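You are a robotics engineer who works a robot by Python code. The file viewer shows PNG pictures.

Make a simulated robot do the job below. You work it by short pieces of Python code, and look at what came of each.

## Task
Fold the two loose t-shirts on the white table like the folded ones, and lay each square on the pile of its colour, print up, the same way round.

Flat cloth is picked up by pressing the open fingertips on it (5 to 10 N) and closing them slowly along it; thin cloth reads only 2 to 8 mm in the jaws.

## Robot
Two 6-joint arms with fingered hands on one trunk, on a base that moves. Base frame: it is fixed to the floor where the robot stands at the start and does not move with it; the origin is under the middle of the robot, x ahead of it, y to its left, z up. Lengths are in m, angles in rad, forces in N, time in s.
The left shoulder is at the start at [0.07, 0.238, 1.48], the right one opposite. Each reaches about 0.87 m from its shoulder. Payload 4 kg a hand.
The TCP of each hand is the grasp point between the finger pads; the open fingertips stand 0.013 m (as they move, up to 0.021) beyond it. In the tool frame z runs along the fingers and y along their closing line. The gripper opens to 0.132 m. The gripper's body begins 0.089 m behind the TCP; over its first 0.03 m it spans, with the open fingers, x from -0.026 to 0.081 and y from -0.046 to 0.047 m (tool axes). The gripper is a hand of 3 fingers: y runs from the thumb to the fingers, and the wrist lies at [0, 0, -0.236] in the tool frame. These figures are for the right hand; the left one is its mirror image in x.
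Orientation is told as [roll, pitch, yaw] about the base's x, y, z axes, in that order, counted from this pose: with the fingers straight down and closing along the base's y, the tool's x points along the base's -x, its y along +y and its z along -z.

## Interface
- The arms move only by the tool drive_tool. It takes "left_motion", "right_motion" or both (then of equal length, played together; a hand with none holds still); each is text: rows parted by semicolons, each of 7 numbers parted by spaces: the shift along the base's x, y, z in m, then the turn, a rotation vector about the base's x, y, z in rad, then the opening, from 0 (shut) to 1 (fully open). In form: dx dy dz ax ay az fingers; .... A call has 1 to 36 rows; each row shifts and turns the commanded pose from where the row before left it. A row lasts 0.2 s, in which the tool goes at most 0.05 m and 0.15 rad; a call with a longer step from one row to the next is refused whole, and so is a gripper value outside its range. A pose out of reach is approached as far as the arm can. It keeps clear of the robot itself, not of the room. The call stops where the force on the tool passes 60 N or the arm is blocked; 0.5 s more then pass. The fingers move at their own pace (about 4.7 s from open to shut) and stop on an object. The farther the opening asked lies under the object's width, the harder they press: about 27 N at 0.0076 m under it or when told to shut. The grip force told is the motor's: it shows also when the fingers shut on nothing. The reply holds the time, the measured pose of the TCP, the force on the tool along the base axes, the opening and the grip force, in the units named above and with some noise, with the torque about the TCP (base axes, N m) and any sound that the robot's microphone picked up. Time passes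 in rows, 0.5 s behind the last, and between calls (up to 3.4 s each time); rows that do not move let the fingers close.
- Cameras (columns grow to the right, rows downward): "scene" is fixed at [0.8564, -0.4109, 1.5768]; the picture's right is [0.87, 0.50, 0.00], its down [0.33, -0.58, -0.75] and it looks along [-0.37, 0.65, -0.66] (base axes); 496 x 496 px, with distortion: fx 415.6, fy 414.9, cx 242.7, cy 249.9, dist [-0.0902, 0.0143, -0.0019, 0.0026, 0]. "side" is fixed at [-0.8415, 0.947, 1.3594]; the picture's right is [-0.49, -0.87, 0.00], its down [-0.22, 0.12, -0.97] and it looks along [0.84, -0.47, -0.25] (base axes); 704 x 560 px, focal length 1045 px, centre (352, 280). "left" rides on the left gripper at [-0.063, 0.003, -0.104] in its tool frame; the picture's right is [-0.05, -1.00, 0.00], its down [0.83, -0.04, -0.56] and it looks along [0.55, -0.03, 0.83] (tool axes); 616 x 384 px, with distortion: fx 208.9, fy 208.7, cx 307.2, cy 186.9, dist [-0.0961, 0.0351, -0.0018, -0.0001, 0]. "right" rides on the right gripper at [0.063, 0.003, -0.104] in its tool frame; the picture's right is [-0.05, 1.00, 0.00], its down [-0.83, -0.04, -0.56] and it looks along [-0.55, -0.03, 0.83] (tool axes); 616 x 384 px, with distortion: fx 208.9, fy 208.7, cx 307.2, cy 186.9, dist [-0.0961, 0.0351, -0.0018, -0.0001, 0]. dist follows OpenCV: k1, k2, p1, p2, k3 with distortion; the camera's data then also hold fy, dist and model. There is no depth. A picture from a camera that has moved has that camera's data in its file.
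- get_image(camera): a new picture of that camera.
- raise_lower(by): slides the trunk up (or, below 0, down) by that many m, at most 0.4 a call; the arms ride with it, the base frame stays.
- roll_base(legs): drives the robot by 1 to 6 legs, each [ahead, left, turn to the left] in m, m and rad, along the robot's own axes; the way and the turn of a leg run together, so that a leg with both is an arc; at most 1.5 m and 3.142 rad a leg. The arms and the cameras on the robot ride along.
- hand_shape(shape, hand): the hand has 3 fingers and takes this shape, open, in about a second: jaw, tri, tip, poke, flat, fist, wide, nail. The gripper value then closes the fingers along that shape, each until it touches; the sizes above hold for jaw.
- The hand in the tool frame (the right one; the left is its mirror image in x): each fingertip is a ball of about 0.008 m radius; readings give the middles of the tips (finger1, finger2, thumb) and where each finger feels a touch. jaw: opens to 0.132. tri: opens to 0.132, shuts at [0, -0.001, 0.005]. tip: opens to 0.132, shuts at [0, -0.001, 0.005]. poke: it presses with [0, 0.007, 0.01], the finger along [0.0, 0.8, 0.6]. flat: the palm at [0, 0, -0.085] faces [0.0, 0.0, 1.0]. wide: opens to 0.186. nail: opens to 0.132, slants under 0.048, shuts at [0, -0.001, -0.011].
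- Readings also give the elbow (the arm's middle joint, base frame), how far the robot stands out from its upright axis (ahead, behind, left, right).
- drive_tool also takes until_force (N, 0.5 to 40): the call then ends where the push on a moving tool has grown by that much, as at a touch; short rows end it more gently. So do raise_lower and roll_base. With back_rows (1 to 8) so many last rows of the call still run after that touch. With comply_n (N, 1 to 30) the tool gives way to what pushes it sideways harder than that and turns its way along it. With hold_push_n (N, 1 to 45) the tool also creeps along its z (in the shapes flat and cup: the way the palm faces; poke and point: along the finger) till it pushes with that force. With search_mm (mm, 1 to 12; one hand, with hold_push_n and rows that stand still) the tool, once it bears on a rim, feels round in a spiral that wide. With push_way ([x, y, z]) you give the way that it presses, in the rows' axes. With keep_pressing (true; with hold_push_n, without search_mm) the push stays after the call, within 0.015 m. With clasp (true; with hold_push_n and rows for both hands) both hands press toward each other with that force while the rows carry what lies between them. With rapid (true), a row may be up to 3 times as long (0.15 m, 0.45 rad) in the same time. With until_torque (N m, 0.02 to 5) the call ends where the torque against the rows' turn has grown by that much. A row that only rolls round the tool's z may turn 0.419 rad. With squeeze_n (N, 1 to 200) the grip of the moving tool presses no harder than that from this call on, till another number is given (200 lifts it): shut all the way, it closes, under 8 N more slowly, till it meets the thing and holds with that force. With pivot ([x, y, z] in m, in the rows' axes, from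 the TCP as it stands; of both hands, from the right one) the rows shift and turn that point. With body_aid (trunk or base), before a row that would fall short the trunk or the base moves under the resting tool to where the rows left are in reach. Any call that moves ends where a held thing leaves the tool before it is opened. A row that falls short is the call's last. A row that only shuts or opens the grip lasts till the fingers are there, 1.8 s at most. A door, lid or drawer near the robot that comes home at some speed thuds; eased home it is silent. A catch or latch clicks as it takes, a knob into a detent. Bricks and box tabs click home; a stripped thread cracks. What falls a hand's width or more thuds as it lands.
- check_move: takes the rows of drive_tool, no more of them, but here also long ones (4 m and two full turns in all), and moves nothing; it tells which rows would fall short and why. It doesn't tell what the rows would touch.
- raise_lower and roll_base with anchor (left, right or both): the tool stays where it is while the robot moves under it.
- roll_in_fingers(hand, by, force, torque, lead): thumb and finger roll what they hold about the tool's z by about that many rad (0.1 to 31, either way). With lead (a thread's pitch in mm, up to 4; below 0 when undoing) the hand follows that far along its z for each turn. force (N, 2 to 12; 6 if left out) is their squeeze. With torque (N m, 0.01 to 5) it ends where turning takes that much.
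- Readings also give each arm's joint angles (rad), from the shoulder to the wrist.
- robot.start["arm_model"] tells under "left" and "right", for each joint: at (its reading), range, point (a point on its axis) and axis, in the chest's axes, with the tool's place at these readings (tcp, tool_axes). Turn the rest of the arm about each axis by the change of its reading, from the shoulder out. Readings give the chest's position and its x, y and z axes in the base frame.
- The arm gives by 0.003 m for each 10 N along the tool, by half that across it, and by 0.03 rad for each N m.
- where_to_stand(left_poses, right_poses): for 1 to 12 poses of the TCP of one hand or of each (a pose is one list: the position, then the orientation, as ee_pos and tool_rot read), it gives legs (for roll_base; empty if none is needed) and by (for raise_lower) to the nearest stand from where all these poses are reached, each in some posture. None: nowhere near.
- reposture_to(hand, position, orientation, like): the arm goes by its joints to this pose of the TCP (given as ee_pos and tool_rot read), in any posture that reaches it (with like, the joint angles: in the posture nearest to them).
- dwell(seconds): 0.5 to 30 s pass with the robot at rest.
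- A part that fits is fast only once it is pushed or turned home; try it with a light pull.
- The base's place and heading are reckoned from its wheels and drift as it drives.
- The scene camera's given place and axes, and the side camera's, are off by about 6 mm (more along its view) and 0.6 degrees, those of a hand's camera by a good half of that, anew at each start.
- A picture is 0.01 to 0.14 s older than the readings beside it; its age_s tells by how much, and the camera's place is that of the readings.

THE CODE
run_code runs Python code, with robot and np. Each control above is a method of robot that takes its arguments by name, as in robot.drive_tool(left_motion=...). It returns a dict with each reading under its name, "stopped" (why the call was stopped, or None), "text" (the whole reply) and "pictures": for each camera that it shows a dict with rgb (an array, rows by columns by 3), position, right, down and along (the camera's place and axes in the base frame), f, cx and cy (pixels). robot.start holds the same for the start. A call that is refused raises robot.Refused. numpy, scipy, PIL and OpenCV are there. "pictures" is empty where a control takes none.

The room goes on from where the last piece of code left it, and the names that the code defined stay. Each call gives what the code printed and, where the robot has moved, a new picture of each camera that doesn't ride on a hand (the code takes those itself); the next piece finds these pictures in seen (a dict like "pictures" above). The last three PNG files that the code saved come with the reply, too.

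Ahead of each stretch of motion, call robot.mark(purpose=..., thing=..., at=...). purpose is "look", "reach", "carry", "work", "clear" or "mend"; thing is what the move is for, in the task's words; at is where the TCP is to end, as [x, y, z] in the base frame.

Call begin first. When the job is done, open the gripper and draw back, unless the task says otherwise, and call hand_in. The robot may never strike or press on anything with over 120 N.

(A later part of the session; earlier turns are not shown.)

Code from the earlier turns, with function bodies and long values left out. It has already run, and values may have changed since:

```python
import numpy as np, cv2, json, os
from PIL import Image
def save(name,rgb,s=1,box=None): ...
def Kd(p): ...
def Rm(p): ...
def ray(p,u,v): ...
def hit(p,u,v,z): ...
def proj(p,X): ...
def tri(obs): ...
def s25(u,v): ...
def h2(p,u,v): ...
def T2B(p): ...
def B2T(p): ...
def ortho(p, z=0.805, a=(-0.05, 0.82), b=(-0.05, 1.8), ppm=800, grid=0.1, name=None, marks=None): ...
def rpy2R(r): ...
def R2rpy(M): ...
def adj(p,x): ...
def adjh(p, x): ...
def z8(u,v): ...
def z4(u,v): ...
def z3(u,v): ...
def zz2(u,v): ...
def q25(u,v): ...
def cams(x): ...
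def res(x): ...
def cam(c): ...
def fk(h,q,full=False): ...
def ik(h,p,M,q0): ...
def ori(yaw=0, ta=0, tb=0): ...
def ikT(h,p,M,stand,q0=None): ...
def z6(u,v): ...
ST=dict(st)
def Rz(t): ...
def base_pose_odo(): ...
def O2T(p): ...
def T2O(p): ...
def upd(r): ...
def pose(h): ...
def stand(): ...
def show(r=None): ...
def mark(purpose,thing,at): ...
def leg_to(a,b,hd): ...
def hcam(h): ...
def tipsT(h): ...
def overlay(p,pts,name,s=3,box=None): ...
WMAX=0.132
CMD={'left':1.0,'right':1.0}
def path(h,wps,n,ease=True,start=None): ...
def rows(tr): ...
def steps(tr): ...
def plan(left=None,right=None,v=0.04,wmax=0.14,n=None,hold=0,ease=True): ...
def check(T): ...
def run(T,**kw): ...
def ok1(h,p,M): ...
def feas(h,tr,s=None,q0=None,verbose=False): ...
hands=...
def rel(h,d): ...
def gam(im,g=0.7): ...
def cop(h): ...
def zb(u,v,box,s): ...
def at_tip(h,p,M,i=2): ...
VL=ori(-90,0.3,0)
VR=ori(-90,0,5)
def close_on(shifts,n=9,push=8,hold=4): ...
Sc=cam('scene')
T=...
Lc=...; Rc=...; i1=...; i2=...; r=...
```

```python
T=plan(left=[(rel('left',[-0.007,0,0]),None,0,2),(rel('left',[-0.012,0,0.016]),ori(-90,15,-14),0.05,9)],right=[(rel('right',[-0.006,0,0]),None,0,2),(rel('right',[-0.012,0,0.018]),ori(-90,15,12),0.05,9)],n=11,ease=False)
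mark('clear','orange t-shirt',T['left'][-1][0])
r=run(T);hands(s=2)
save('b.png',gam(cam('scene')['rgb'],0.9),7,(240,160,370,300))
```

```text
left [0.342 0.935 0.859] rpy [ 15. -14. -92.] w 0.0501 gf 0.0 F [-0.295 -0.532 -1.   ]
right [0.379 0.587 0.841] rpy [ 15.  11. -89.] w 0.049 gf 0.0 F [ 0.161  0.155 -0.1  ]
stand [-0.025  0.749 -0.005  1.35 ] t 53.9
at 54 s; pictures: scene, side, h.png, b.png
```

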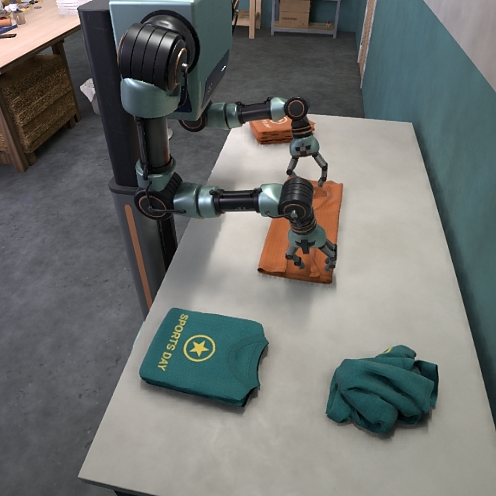

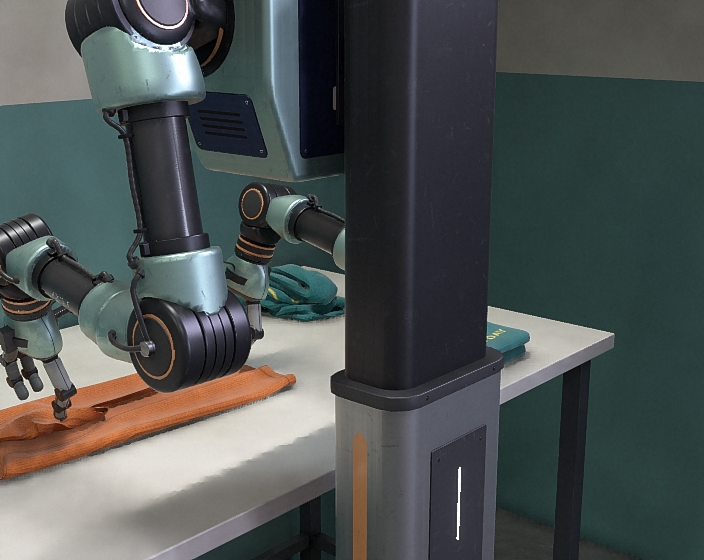

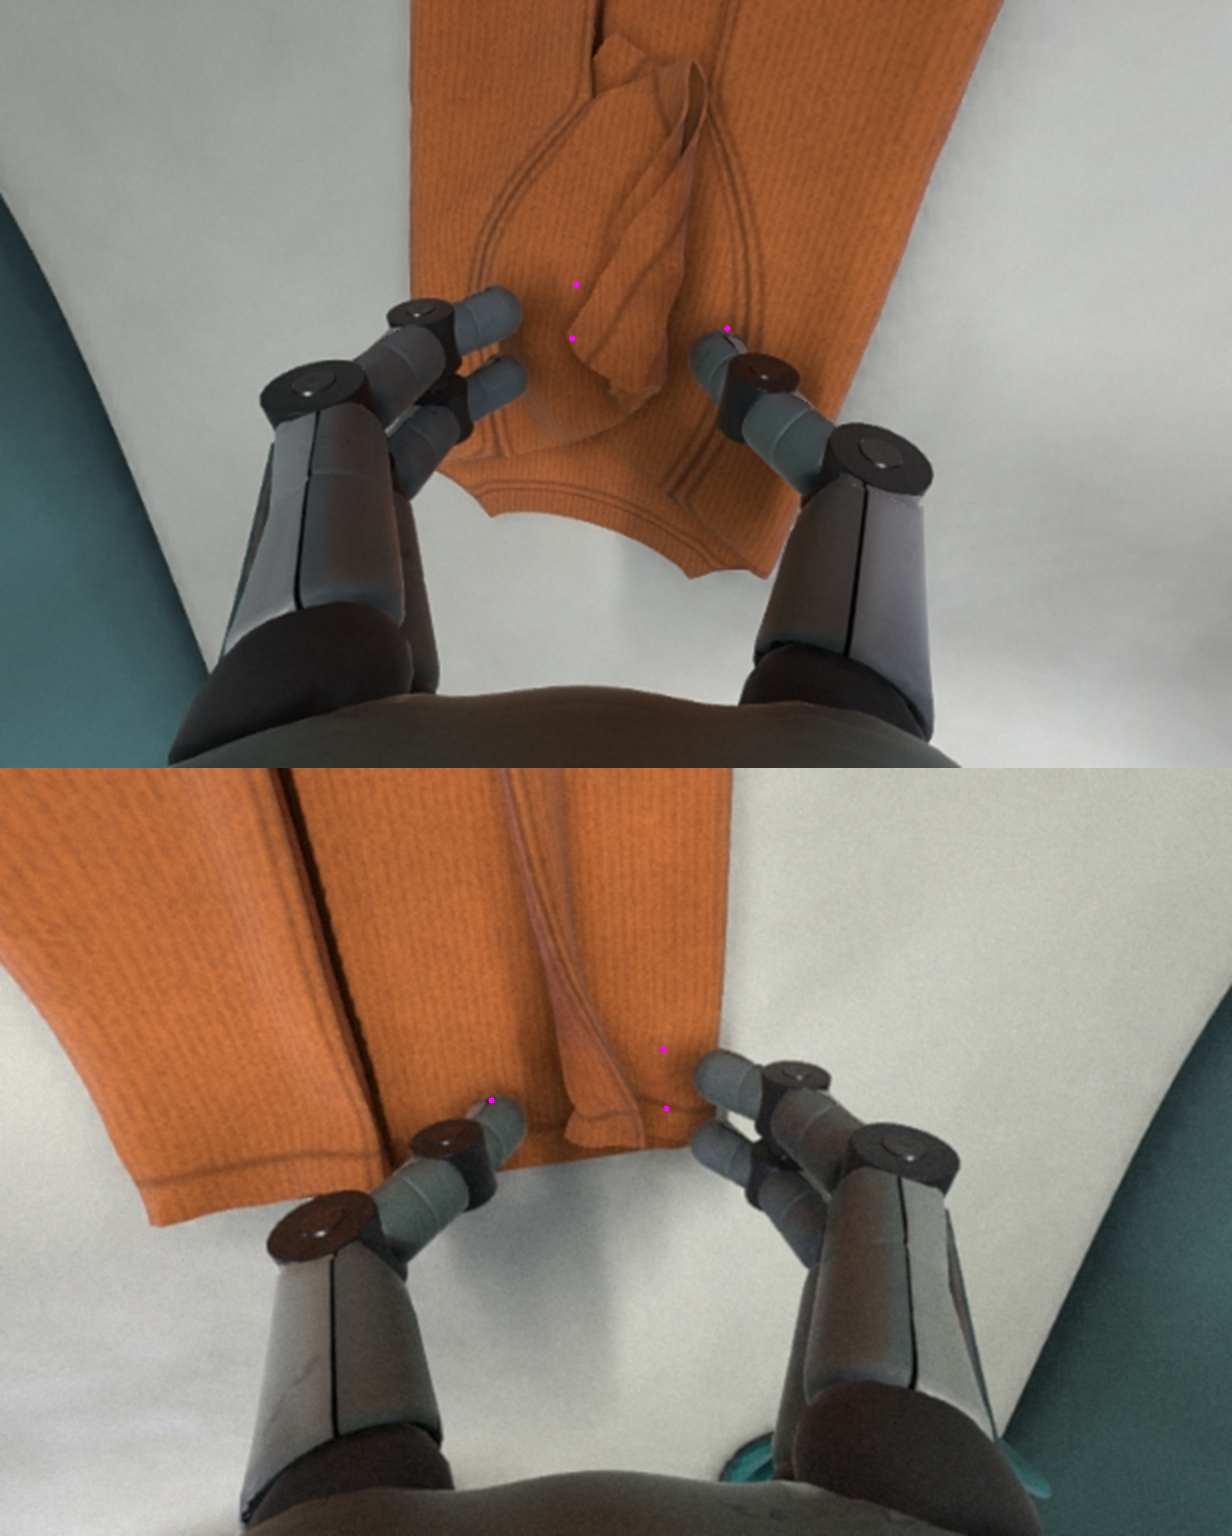

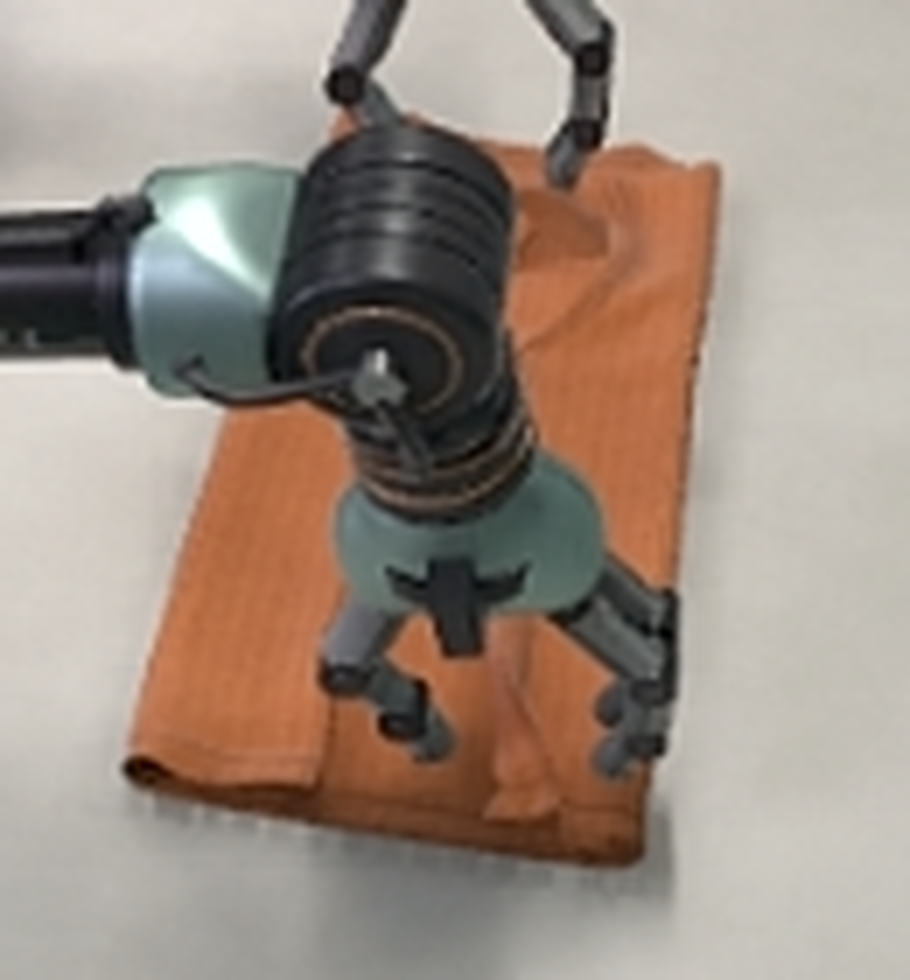

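```python
Sc=cam('scene');Lc=hcam('left');Rc=hcam('right');Dc=cam('side')
save('a.png',gam(Dc['rgb'],0.8),9,(0,380,140,470))
save('b.png',gam(Lc['rgb'],0.8),5,(200,0,420,240))
X,e=tri([(Rc,*zz2(643,1146-768)),(Sc,*zb(556,815,(240,160),7))]);print(B2T(X),e)
X,e=tri([(Rc,*zz2(567,1138-768)),(Sc,*zb(486,818,(240,160),7))]);print(B2T(X),e)
for z in (0.82,0.83,0.84):
    print(z,[B2T(hit(Lc,*zz2(*uv),z))[:2] for uv in[(570,335),(620,230),(680,130),(697,62),(665,385),(685,270)]])
print(tipsT('left'),tipsT('right'))
```

```text
[0.395 0.566 0.817] [0.0031, 0.0031]
[0.37  0.57  0.807] [0.0021, 0.0021]
0.82 [array([0.37 , 0.941]), array([0.353, 0.899]), array([0.336, 0.865]), array([0.333, 0.844]), array([0.33 , 0.955]), array([0.328, 0.911])]
0.83 [array([0.367, 0.938]), array([0.351, 0.899]), array([0.335, 0.867]), array([0.332, 0.848]), array([0.329, 0.952]), array([0.327, 0.91 ])]
0.84 [array([0.363, 0.936]), array([0.349, 0.899]), array([0.334, 0.869]), array([0.331, 0.851]), array([0.328, 0.948]), array([0.327, 0.909])]
[[0.374 0.923 0.866]
 [0.375 0.947 0.86 ]
 [0.309 0.932 0.847]] [[0.413 0.598 0.848]
 [0.413 0.575 0.842]
 [0.347 0.588 0.829]]
at 54 s; pictures: a.png, b.png
```

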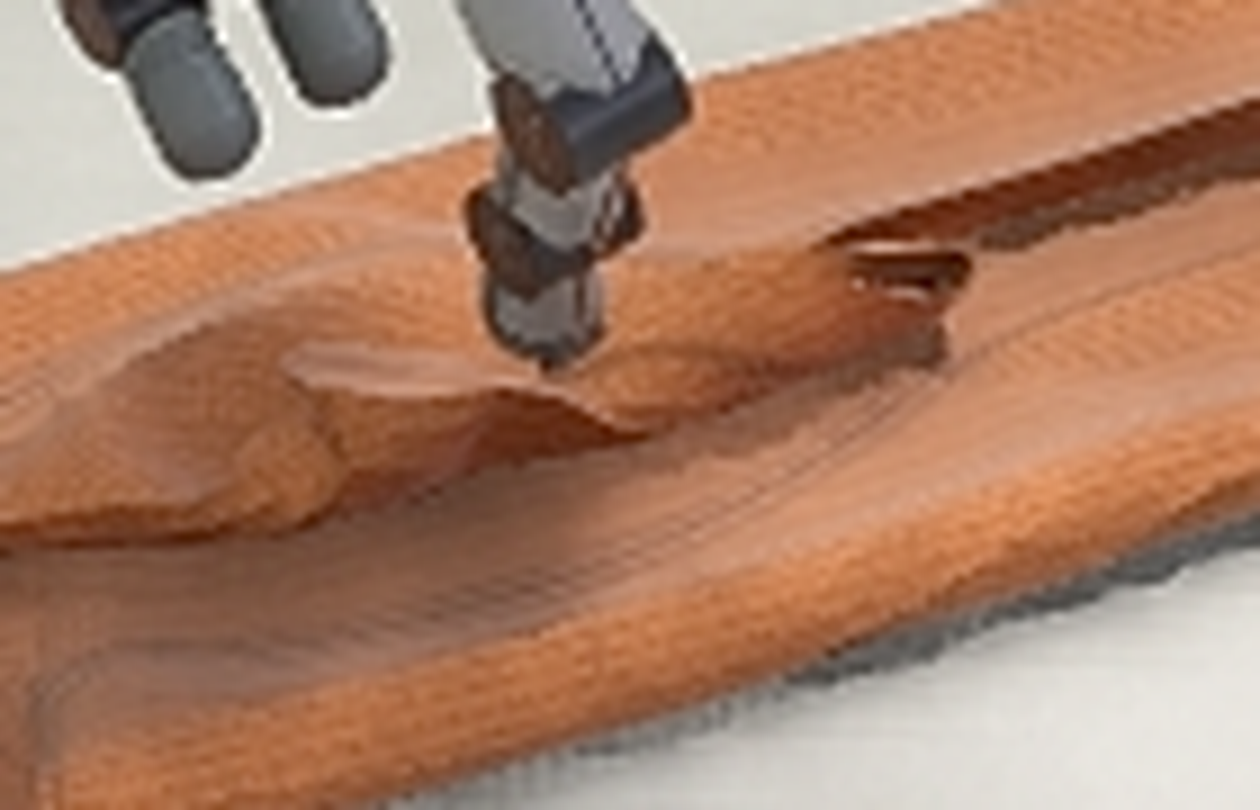

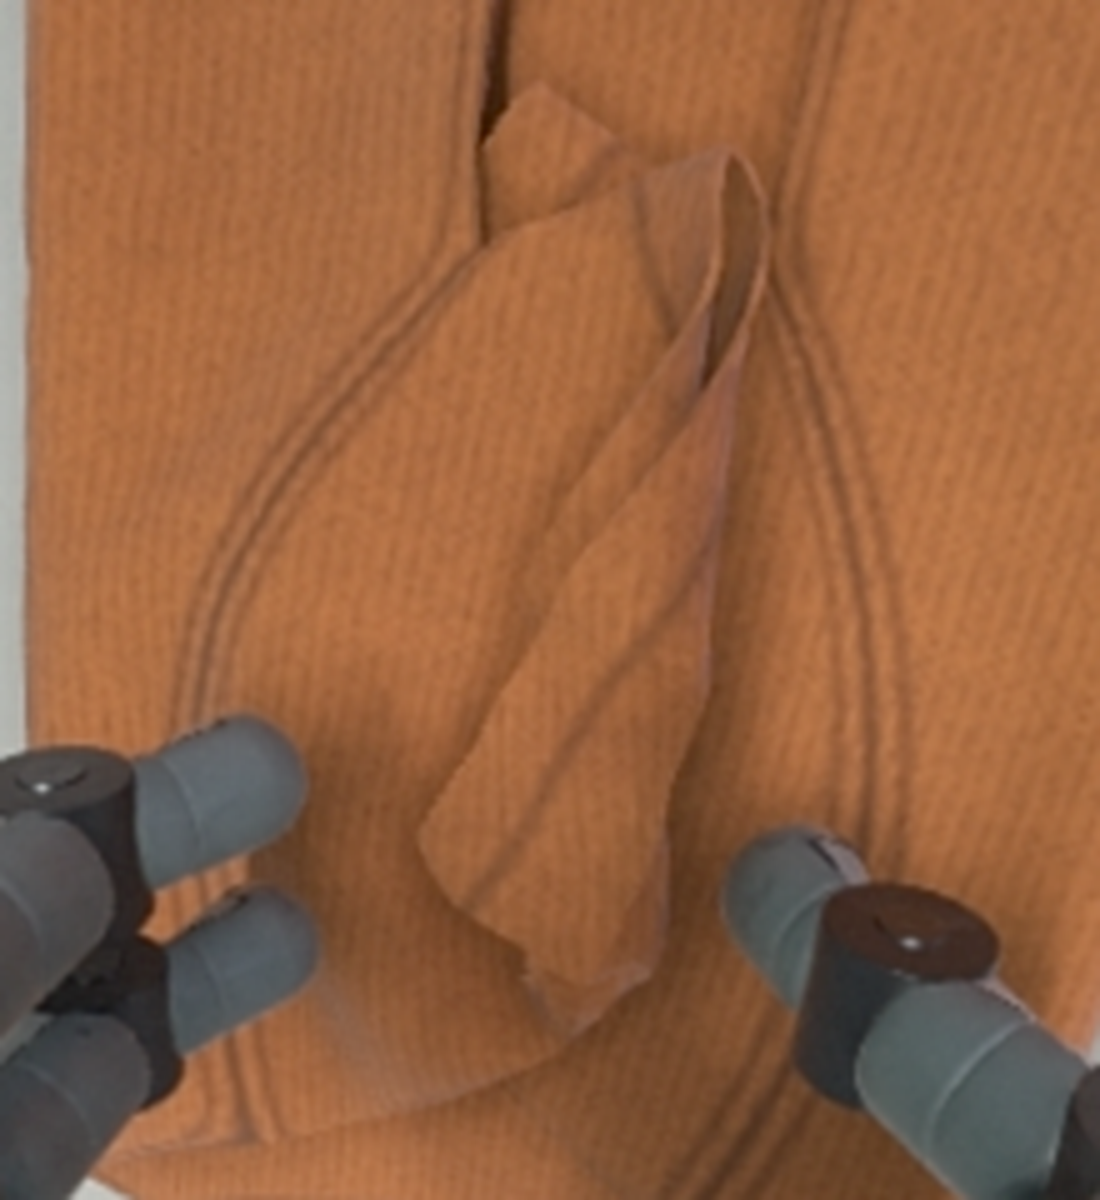

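```python
for n,(l,d) in {'tip':((420,840),(288,362)),'low corner':((735,153),(972,262)),'armpit':((480,248),(812,247)),'fold':((650,975),(345,470))}.items():
    X,e=tri([(Lc,*zb(*l,(200,0),5)),(Dc,*zb(*d,(0,380),9))]);print(n,B2T(X),e)
```

```text
tip [0.368 0.938 0.826] [0.0019, 0.0019]
low corner [0.333 0.842 0.82 ] [0.0023, 0.0023]
armpit [0.366 0.851 0.817] [0.0049, 0.0049]
fold [0.33  0.954 0.824] [0.0024, 0.0024]
at 54 s; pictures: none, as the robot has not moved
```

```python
ML=ori(-90,-9,-13);MR=ori(-90,-10,11)
f=lambda h,p,M:at_tip(h,p,M,0)
T=plan(left=[(f('left',[0.39,0.917,0.84],ML),ML,None,1.3),(f('left',[0.385,0.912,0.826],ML),ML,None,0.6),(f('left',[0.34,0.916,0.824],ML),ML,None,1.3),(f('left',[0.29,0.93,0.825],ML),ML,None,1.3),(f('left',[0.275,0.93,0.85],ori(-90,-3,-13)),ori(-90,-3,-13),None,0.7)],
       right=[(f('right',[0.418,0.603,0.834],MR),MR,None,1.3),(f('right',[0.412,0.603,0.822],MR),MR,None,0.6),(f('right',[0.38,0.592,0.82],MR),MR,None,1.3),(f('right',[0.345,0.586,0.819],MR),MR,None,1.3),(f('right',[0.335,0.586,0.85],ori(-90,-3,11)),ori(-90,-3,11),None,0.7)],n=20,ease=False)
for h in T: feas(h,T[h])
r=check(T)
if 'fall short' not in r['text']:
    mark('work','orange t-shirt',T['left'][-1][0])
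    r=run(T);hands(s=2)
```

```text
left max err 0.000  body margin 0.092  wrist margin 0.04  elbow min 1.76  elbow z min 1.03
right max err 0.000  body margin -0.006  wrist margin 0.06  elbow min 1.64  elbow z min 1.03
20 rows: every row is in reach
left fingertips at the last pose, as now bent (base frame): [[0.42, 0.623, 0.853], [0.412, 0.646, 0.847], [0.353, 0.613, 0.854]]
right fingertips at the last pose, as now bent (base frame): [[0.584, 0.342, 0.852], [0.591, 0.32, 0.848], [0.525, 0.308, 0.854]]
left [0.242 0.932 0.856] rpy [ -3. -13. -90.] w 0.0503 gf 0.0 F [-0.201 -0.565 -0.5  ]
right [0.302 0.585 0.857] rpy [ -3.  11. -91.] w 0.0492 gf 0.2 F [-0.094  0.034  0.   ]
stand [-0.025  0.749 -0.005  1.35 ] t 59.2
at 59 s; pictures: scene, side, h.png
```

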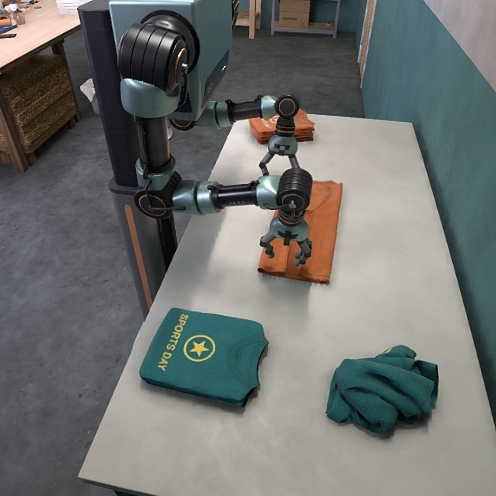

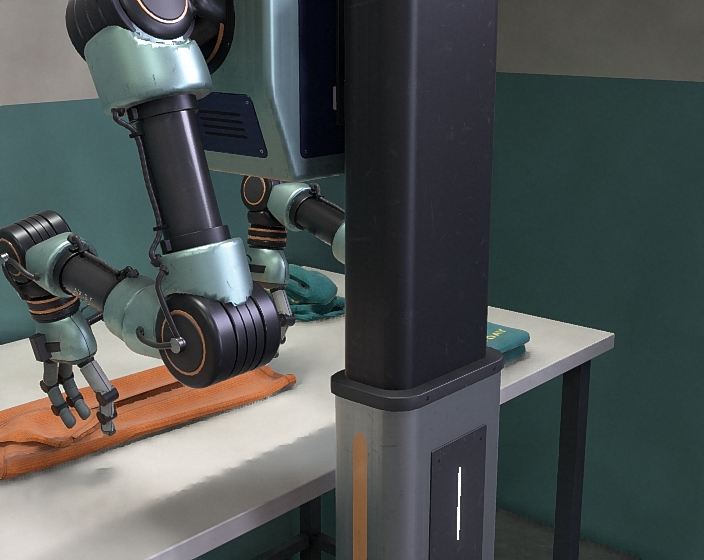

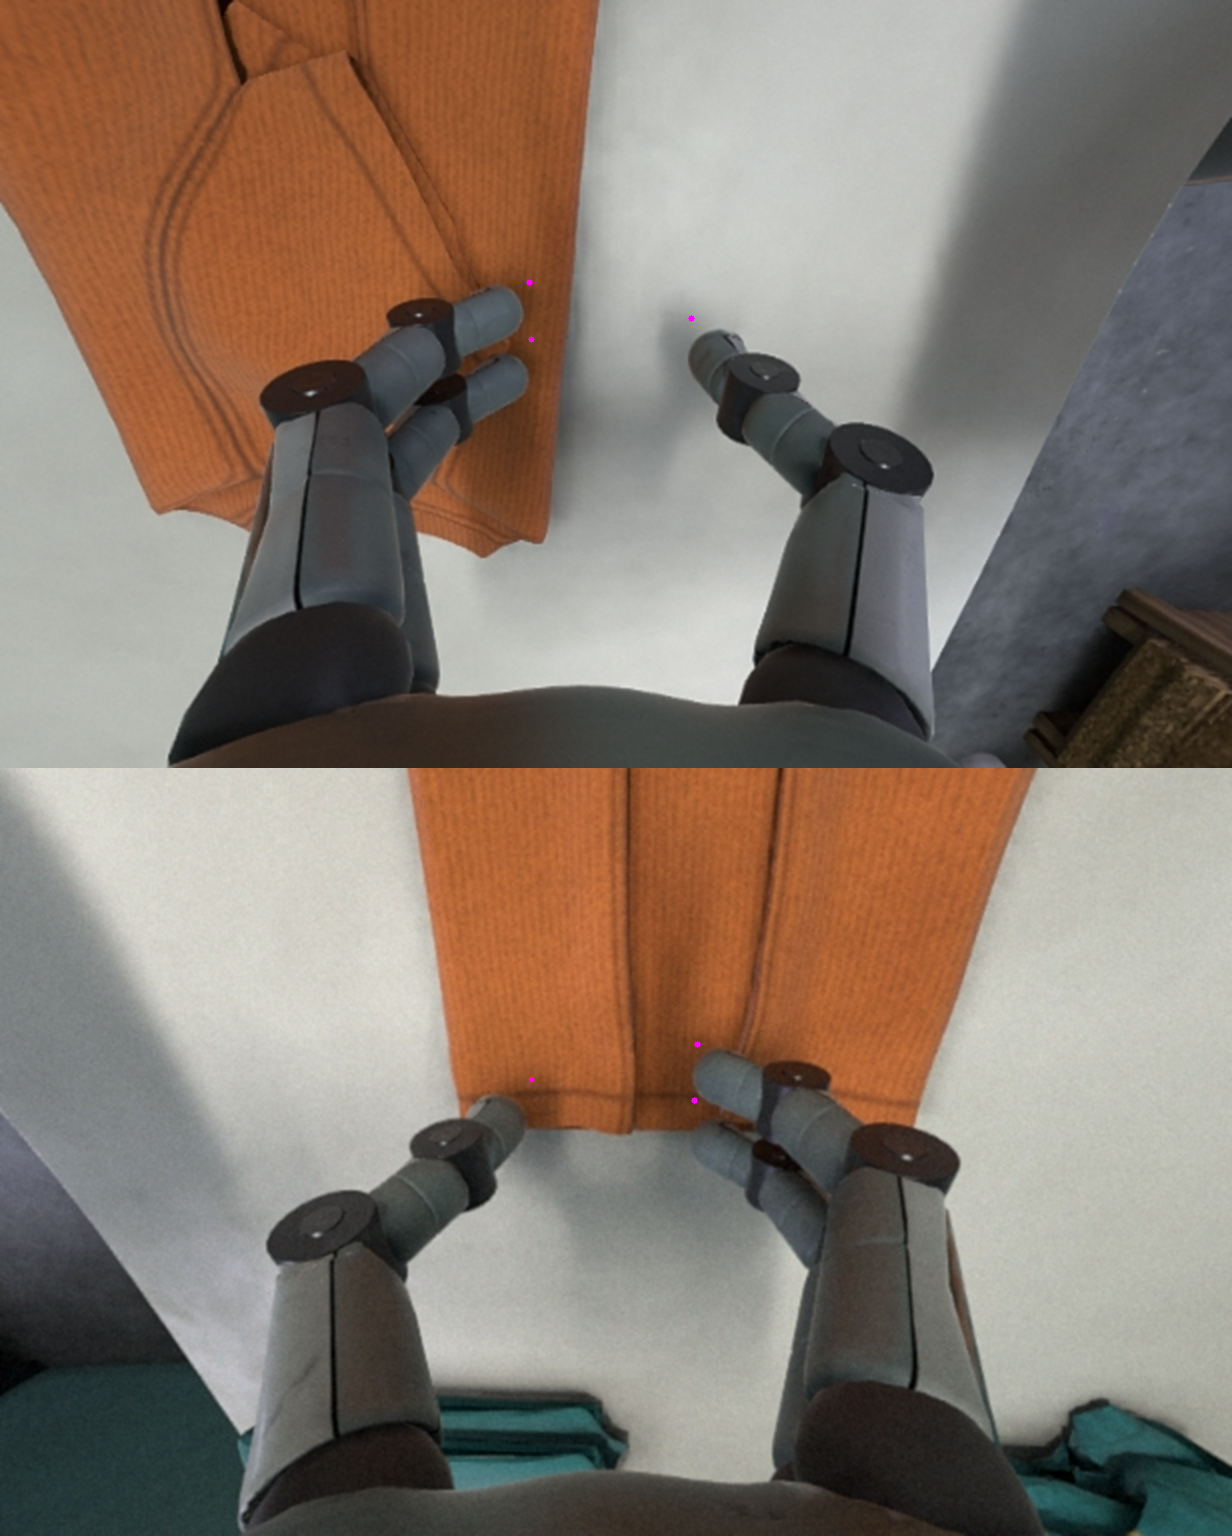

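```python
mark('reach','orange t-shirt',[0.345,0.84,0.82])
r=upd(robot.roll_base(legs=[leg_to(-0.15,0.625,0)]));show(r)
Sc=cam('scene');ortho(Sc,z=0.81,a=(0.1,0.55),b=(0.5,1.12),ppm=1800,grid=0.05,name='a.png');
Lc=hcam('left');ortho(Lc,z=0.81,a=(-0.02,0.55),b=(0.5,1.12),ppm=1600,grid=0.05,name='b.png');
```

```text
left [0.12  0.812 0.855] rpy [ -3. -13. -90.] w 0.0503 gf 0.0 F [-0.268 -0.754 -0.4  ]
right [0.18  0.466 0.856] rpy [ -3.  11. -90.] w 0.0492 gf 0.1 F [ 0.377 -0.134  0.1  ]
stand [-0.147  0.629  0.454  1.35 ] t 60.9
at 61 s; pictures: scene, side, a.png, b.png
```

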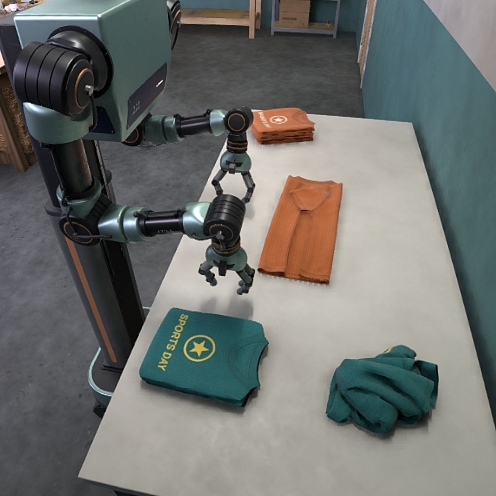

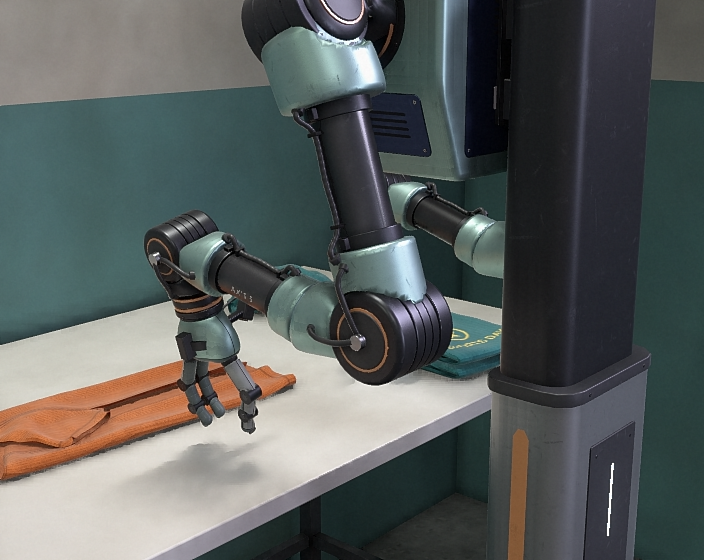

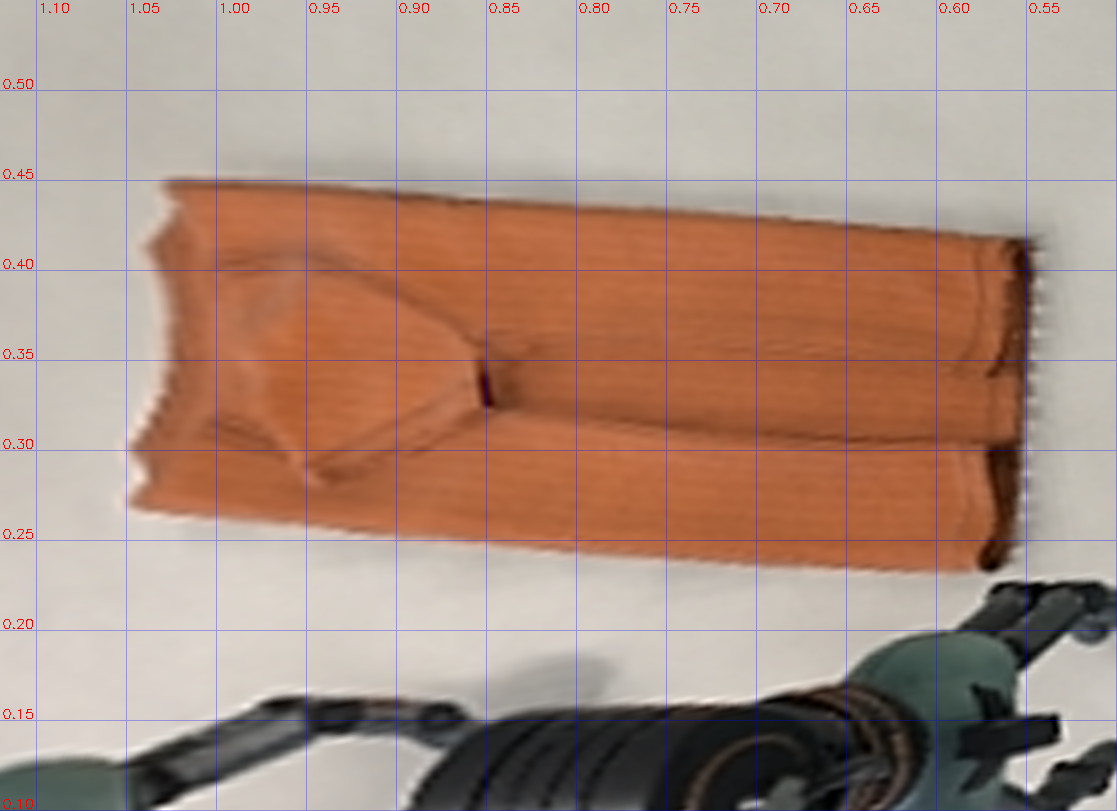

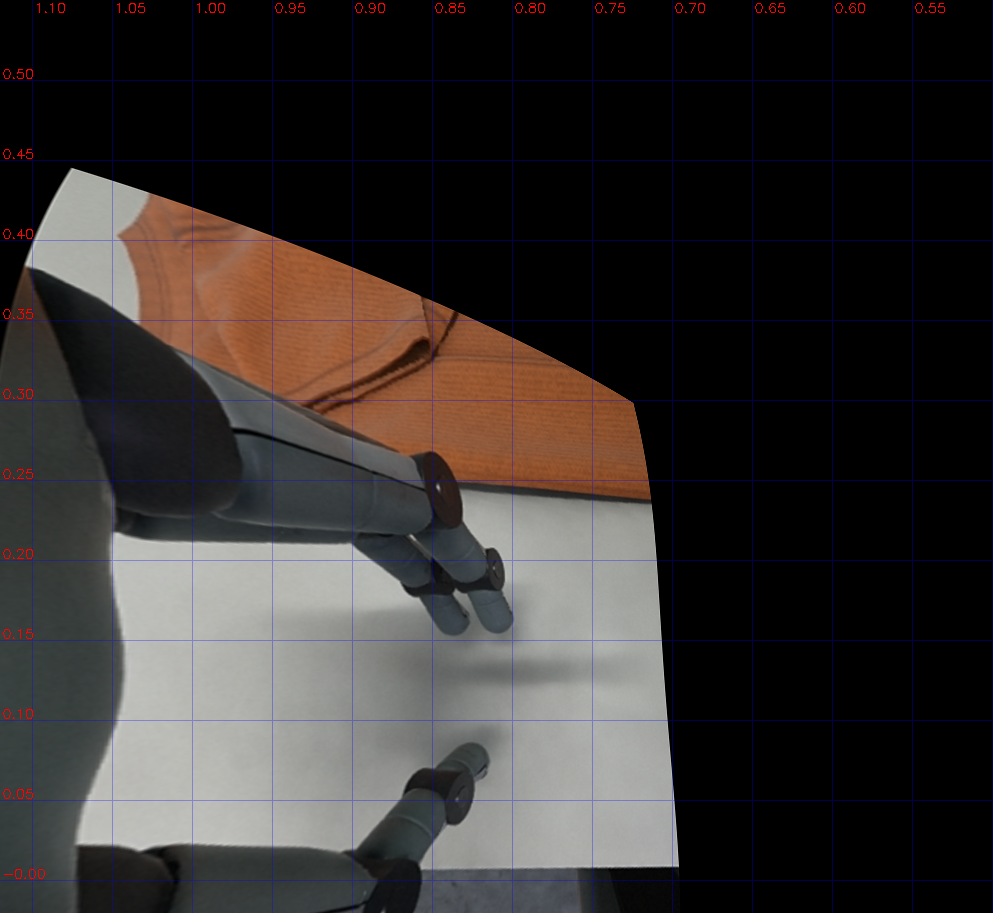

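```python
M1=ori(-183.7,0,2)
T=plan(left=[([0.24,0.83,0.875],ori(-135,0,-5),0.095,1),([0.335,0.841,0.855],M1,0.128,1),([0.344,0.842,0.826],M1,0.132,0.4)],n=18)
feas('left',T['left']);r=check(T)
if 'fall short' not in r['text']:
    r=run(T)
    r=run(plan(left=[(None,None,None)],n=6),hold_push_n=5);cop('left');print(tipsT('left'));hands(s=1.5)
```

```text
left max err 0.000  body margin 0.056  wrist margin 0.06  elbow min 1.45  elbow z min 1.03
18 rows: every row is in reach
left fingertips at the last pose, as now bent (base frame): [[0.507, 0.538, 0.821], [0.53, 0.544, 0.821], [0.5, 0.606, 0.825]]
left [0.342 0.841 0.828] rpy [ -2.   0. 176.] w 0.132 gf 0.0 F [-0.161 -0.155 -0.2  ]
right [0.178 0.464 0.857] rpy [ -3.  11. -90.] w 0.0492 gf 0.1 F [-0.249  0.195  0.   ]
stand [-0.144  0.629  0.167  1.35 ] t 65.6
left [0.343 0.841 0.817] rpy [ -2.   0. 176.] w 0.132 gf 0.1 F [-0.458  0.8    3.8  ]
right [0.178 0.464 0.857] rpy [ -3.  11. -90.] w 0.0492 gf 0.1 F [-0.249  0.195  0.1  ]
stand [-0.144  0.629  0.167  1.35 ] t 67.1
left centre of pressure (da,db) [-0.008 -0.053]
[[0.325 0.768 0.809]
 [0.35  0.766 0.809]
 [0.348 0.917 0.815]]
at 67 s; pictures: scene, side, h.png
```

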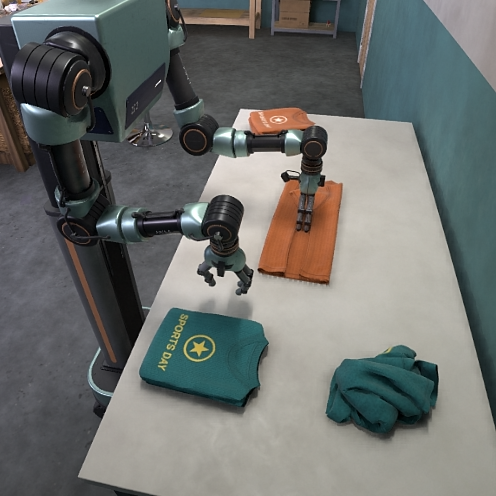

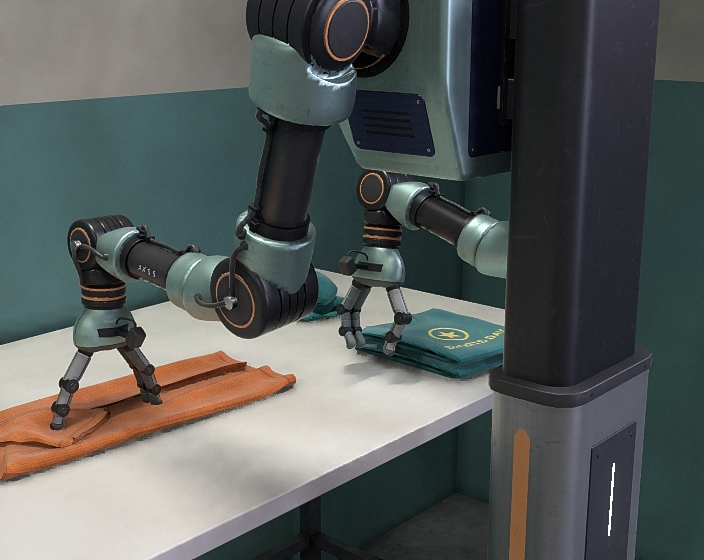

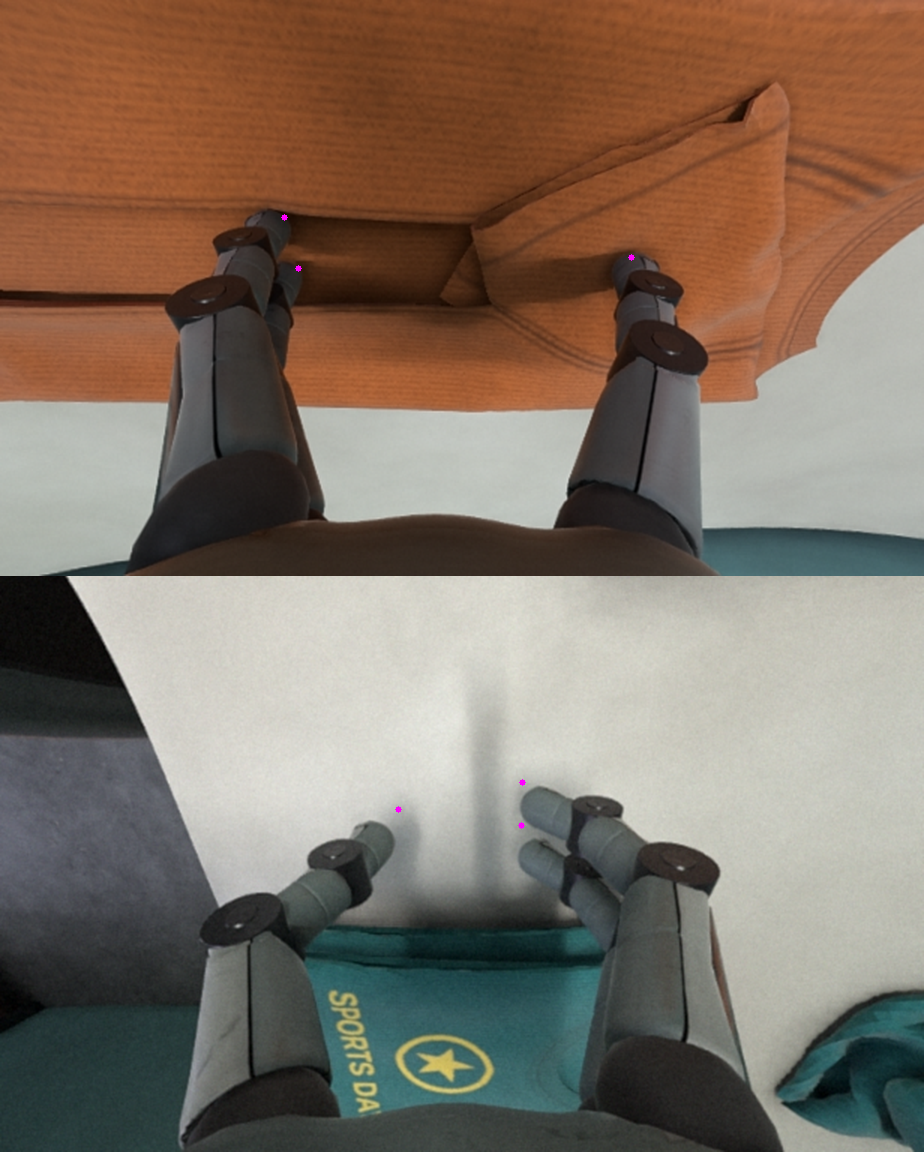

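```python
M1=ori(-183.7,0,1.0)
r=run(plan(left=[(None,M1,None)],n=1,hold=2),hold_push_n=5);cop('left')
mark('work','orange t-shirt',[0.172,0.842,0.816])
def turned(M,deg): return Rz(np.radians(deg))@M
z=pose('left')[0][2]
T=plan(left=[([0.29,0.842,z],turned(M1,31),None)],n=8,ease=False)
r=run(T,hold_push_n=5);cop('left');hands(s=1.5)
```

```text
left [0.343 0.841 0.816] rpy [ -1.  -0. 176.] w 0.1313 gf 0.1 F [-0.195 -0.249  4.2  ]
right [0.178 0.464 0.857] rpy [ -3.  11. -90.] w 0.0492 gf 0.0 F [-0.35  -0.088  0.1  ]
stand [-0.144  0.629  0.167  1.35 ] t 68.2
left centre of pressure (da,db) [-0.002  0.036]
left [0.291 0.842 0.816] rpy [  -1.    0. -153.] w 0.1309 gf 0.0 F [ 1.198 -0.214  3.7  ]
right [0.178 0.464 0.857] rpy [ -3.  11. -90.] w 0.0492 gf 0.0 F [-0.222 -0.027  0.1  ]
stand [-0.144  0.629  0.167  1.35 ] t 70.3
left centre of pressure (da,db) [-0.017  0.032]
at 71 s; pictures: scene, side, h.png
```

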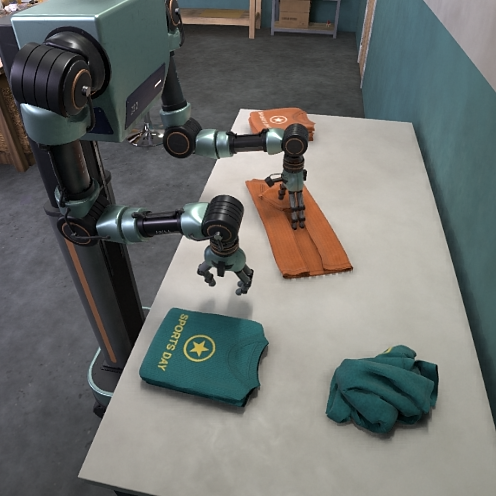

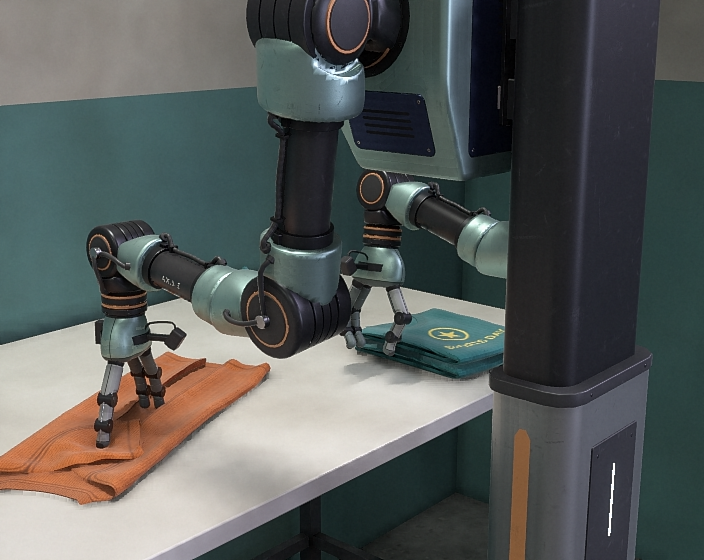

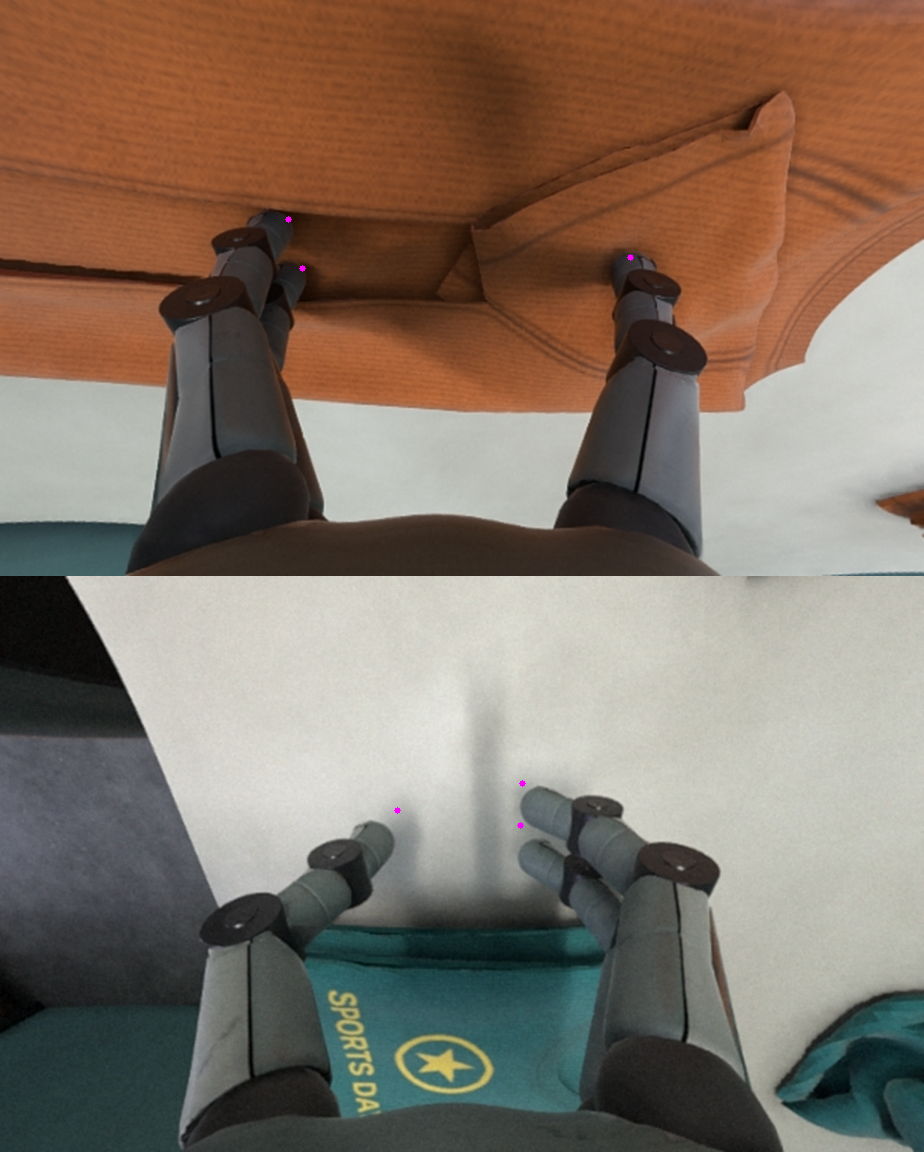

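```python
Sc=cam('scene');ortho(Sc,z=0.81,a=(0.0,0.6),b=(0.5,1.15),ppm=1600,grid=0.05,name='a.png',marks=tipsT('left'));
save('b.png',gam(Sc['rgb'],0.9),7,(235,165,365,290))
save('c.png',gam(cam('side')['rgb'],0.9),4,(0,340,300,520))
```

```text
Traceback (most recent call last):
  File "code40", line 2, in <module>
    Sc=cam('scene');ortho(Sc,z=0.81,a=(0.0,0.6),b=(0.5,1.15),ppm=1600,grid=0.05,name='a.png',marks=tipsT('left'));
                    ~~~~~^^^^^^^^^^^^^^^^^^^^^^^^^^^^^^^^^^^^^^^^^^^^^^^^^^^^^^^^^^^^^^^^^^^^^^^^^^^^^^^^^^^^^^^^
  File "code4", line 25, in ortho
    for m in (marks or []):
              ^^^^^^^^^^^
ValueError: The truth value of an array with more than one element is ambiguous. Use a.any() or a.all()
at 71 s; pictures: none, as the robot has not moved
```

```python
Sc=cam('scene');ortho(Sc,z=0.81,a=(0.0,0.6),b=(0.5,1.15),ppm=1600,grid=0.05,name='a.png',marks=list(tipsT('left')));
save('b.png',gam(Sc['rgb'],0.9),7,(235,165,365,290))
save('c.png',gam(cam('side')['rgb'],0.9),4,(0,340,300,520))
```

```text
at 71 s; pictures: a.png, b.png, c.png
```

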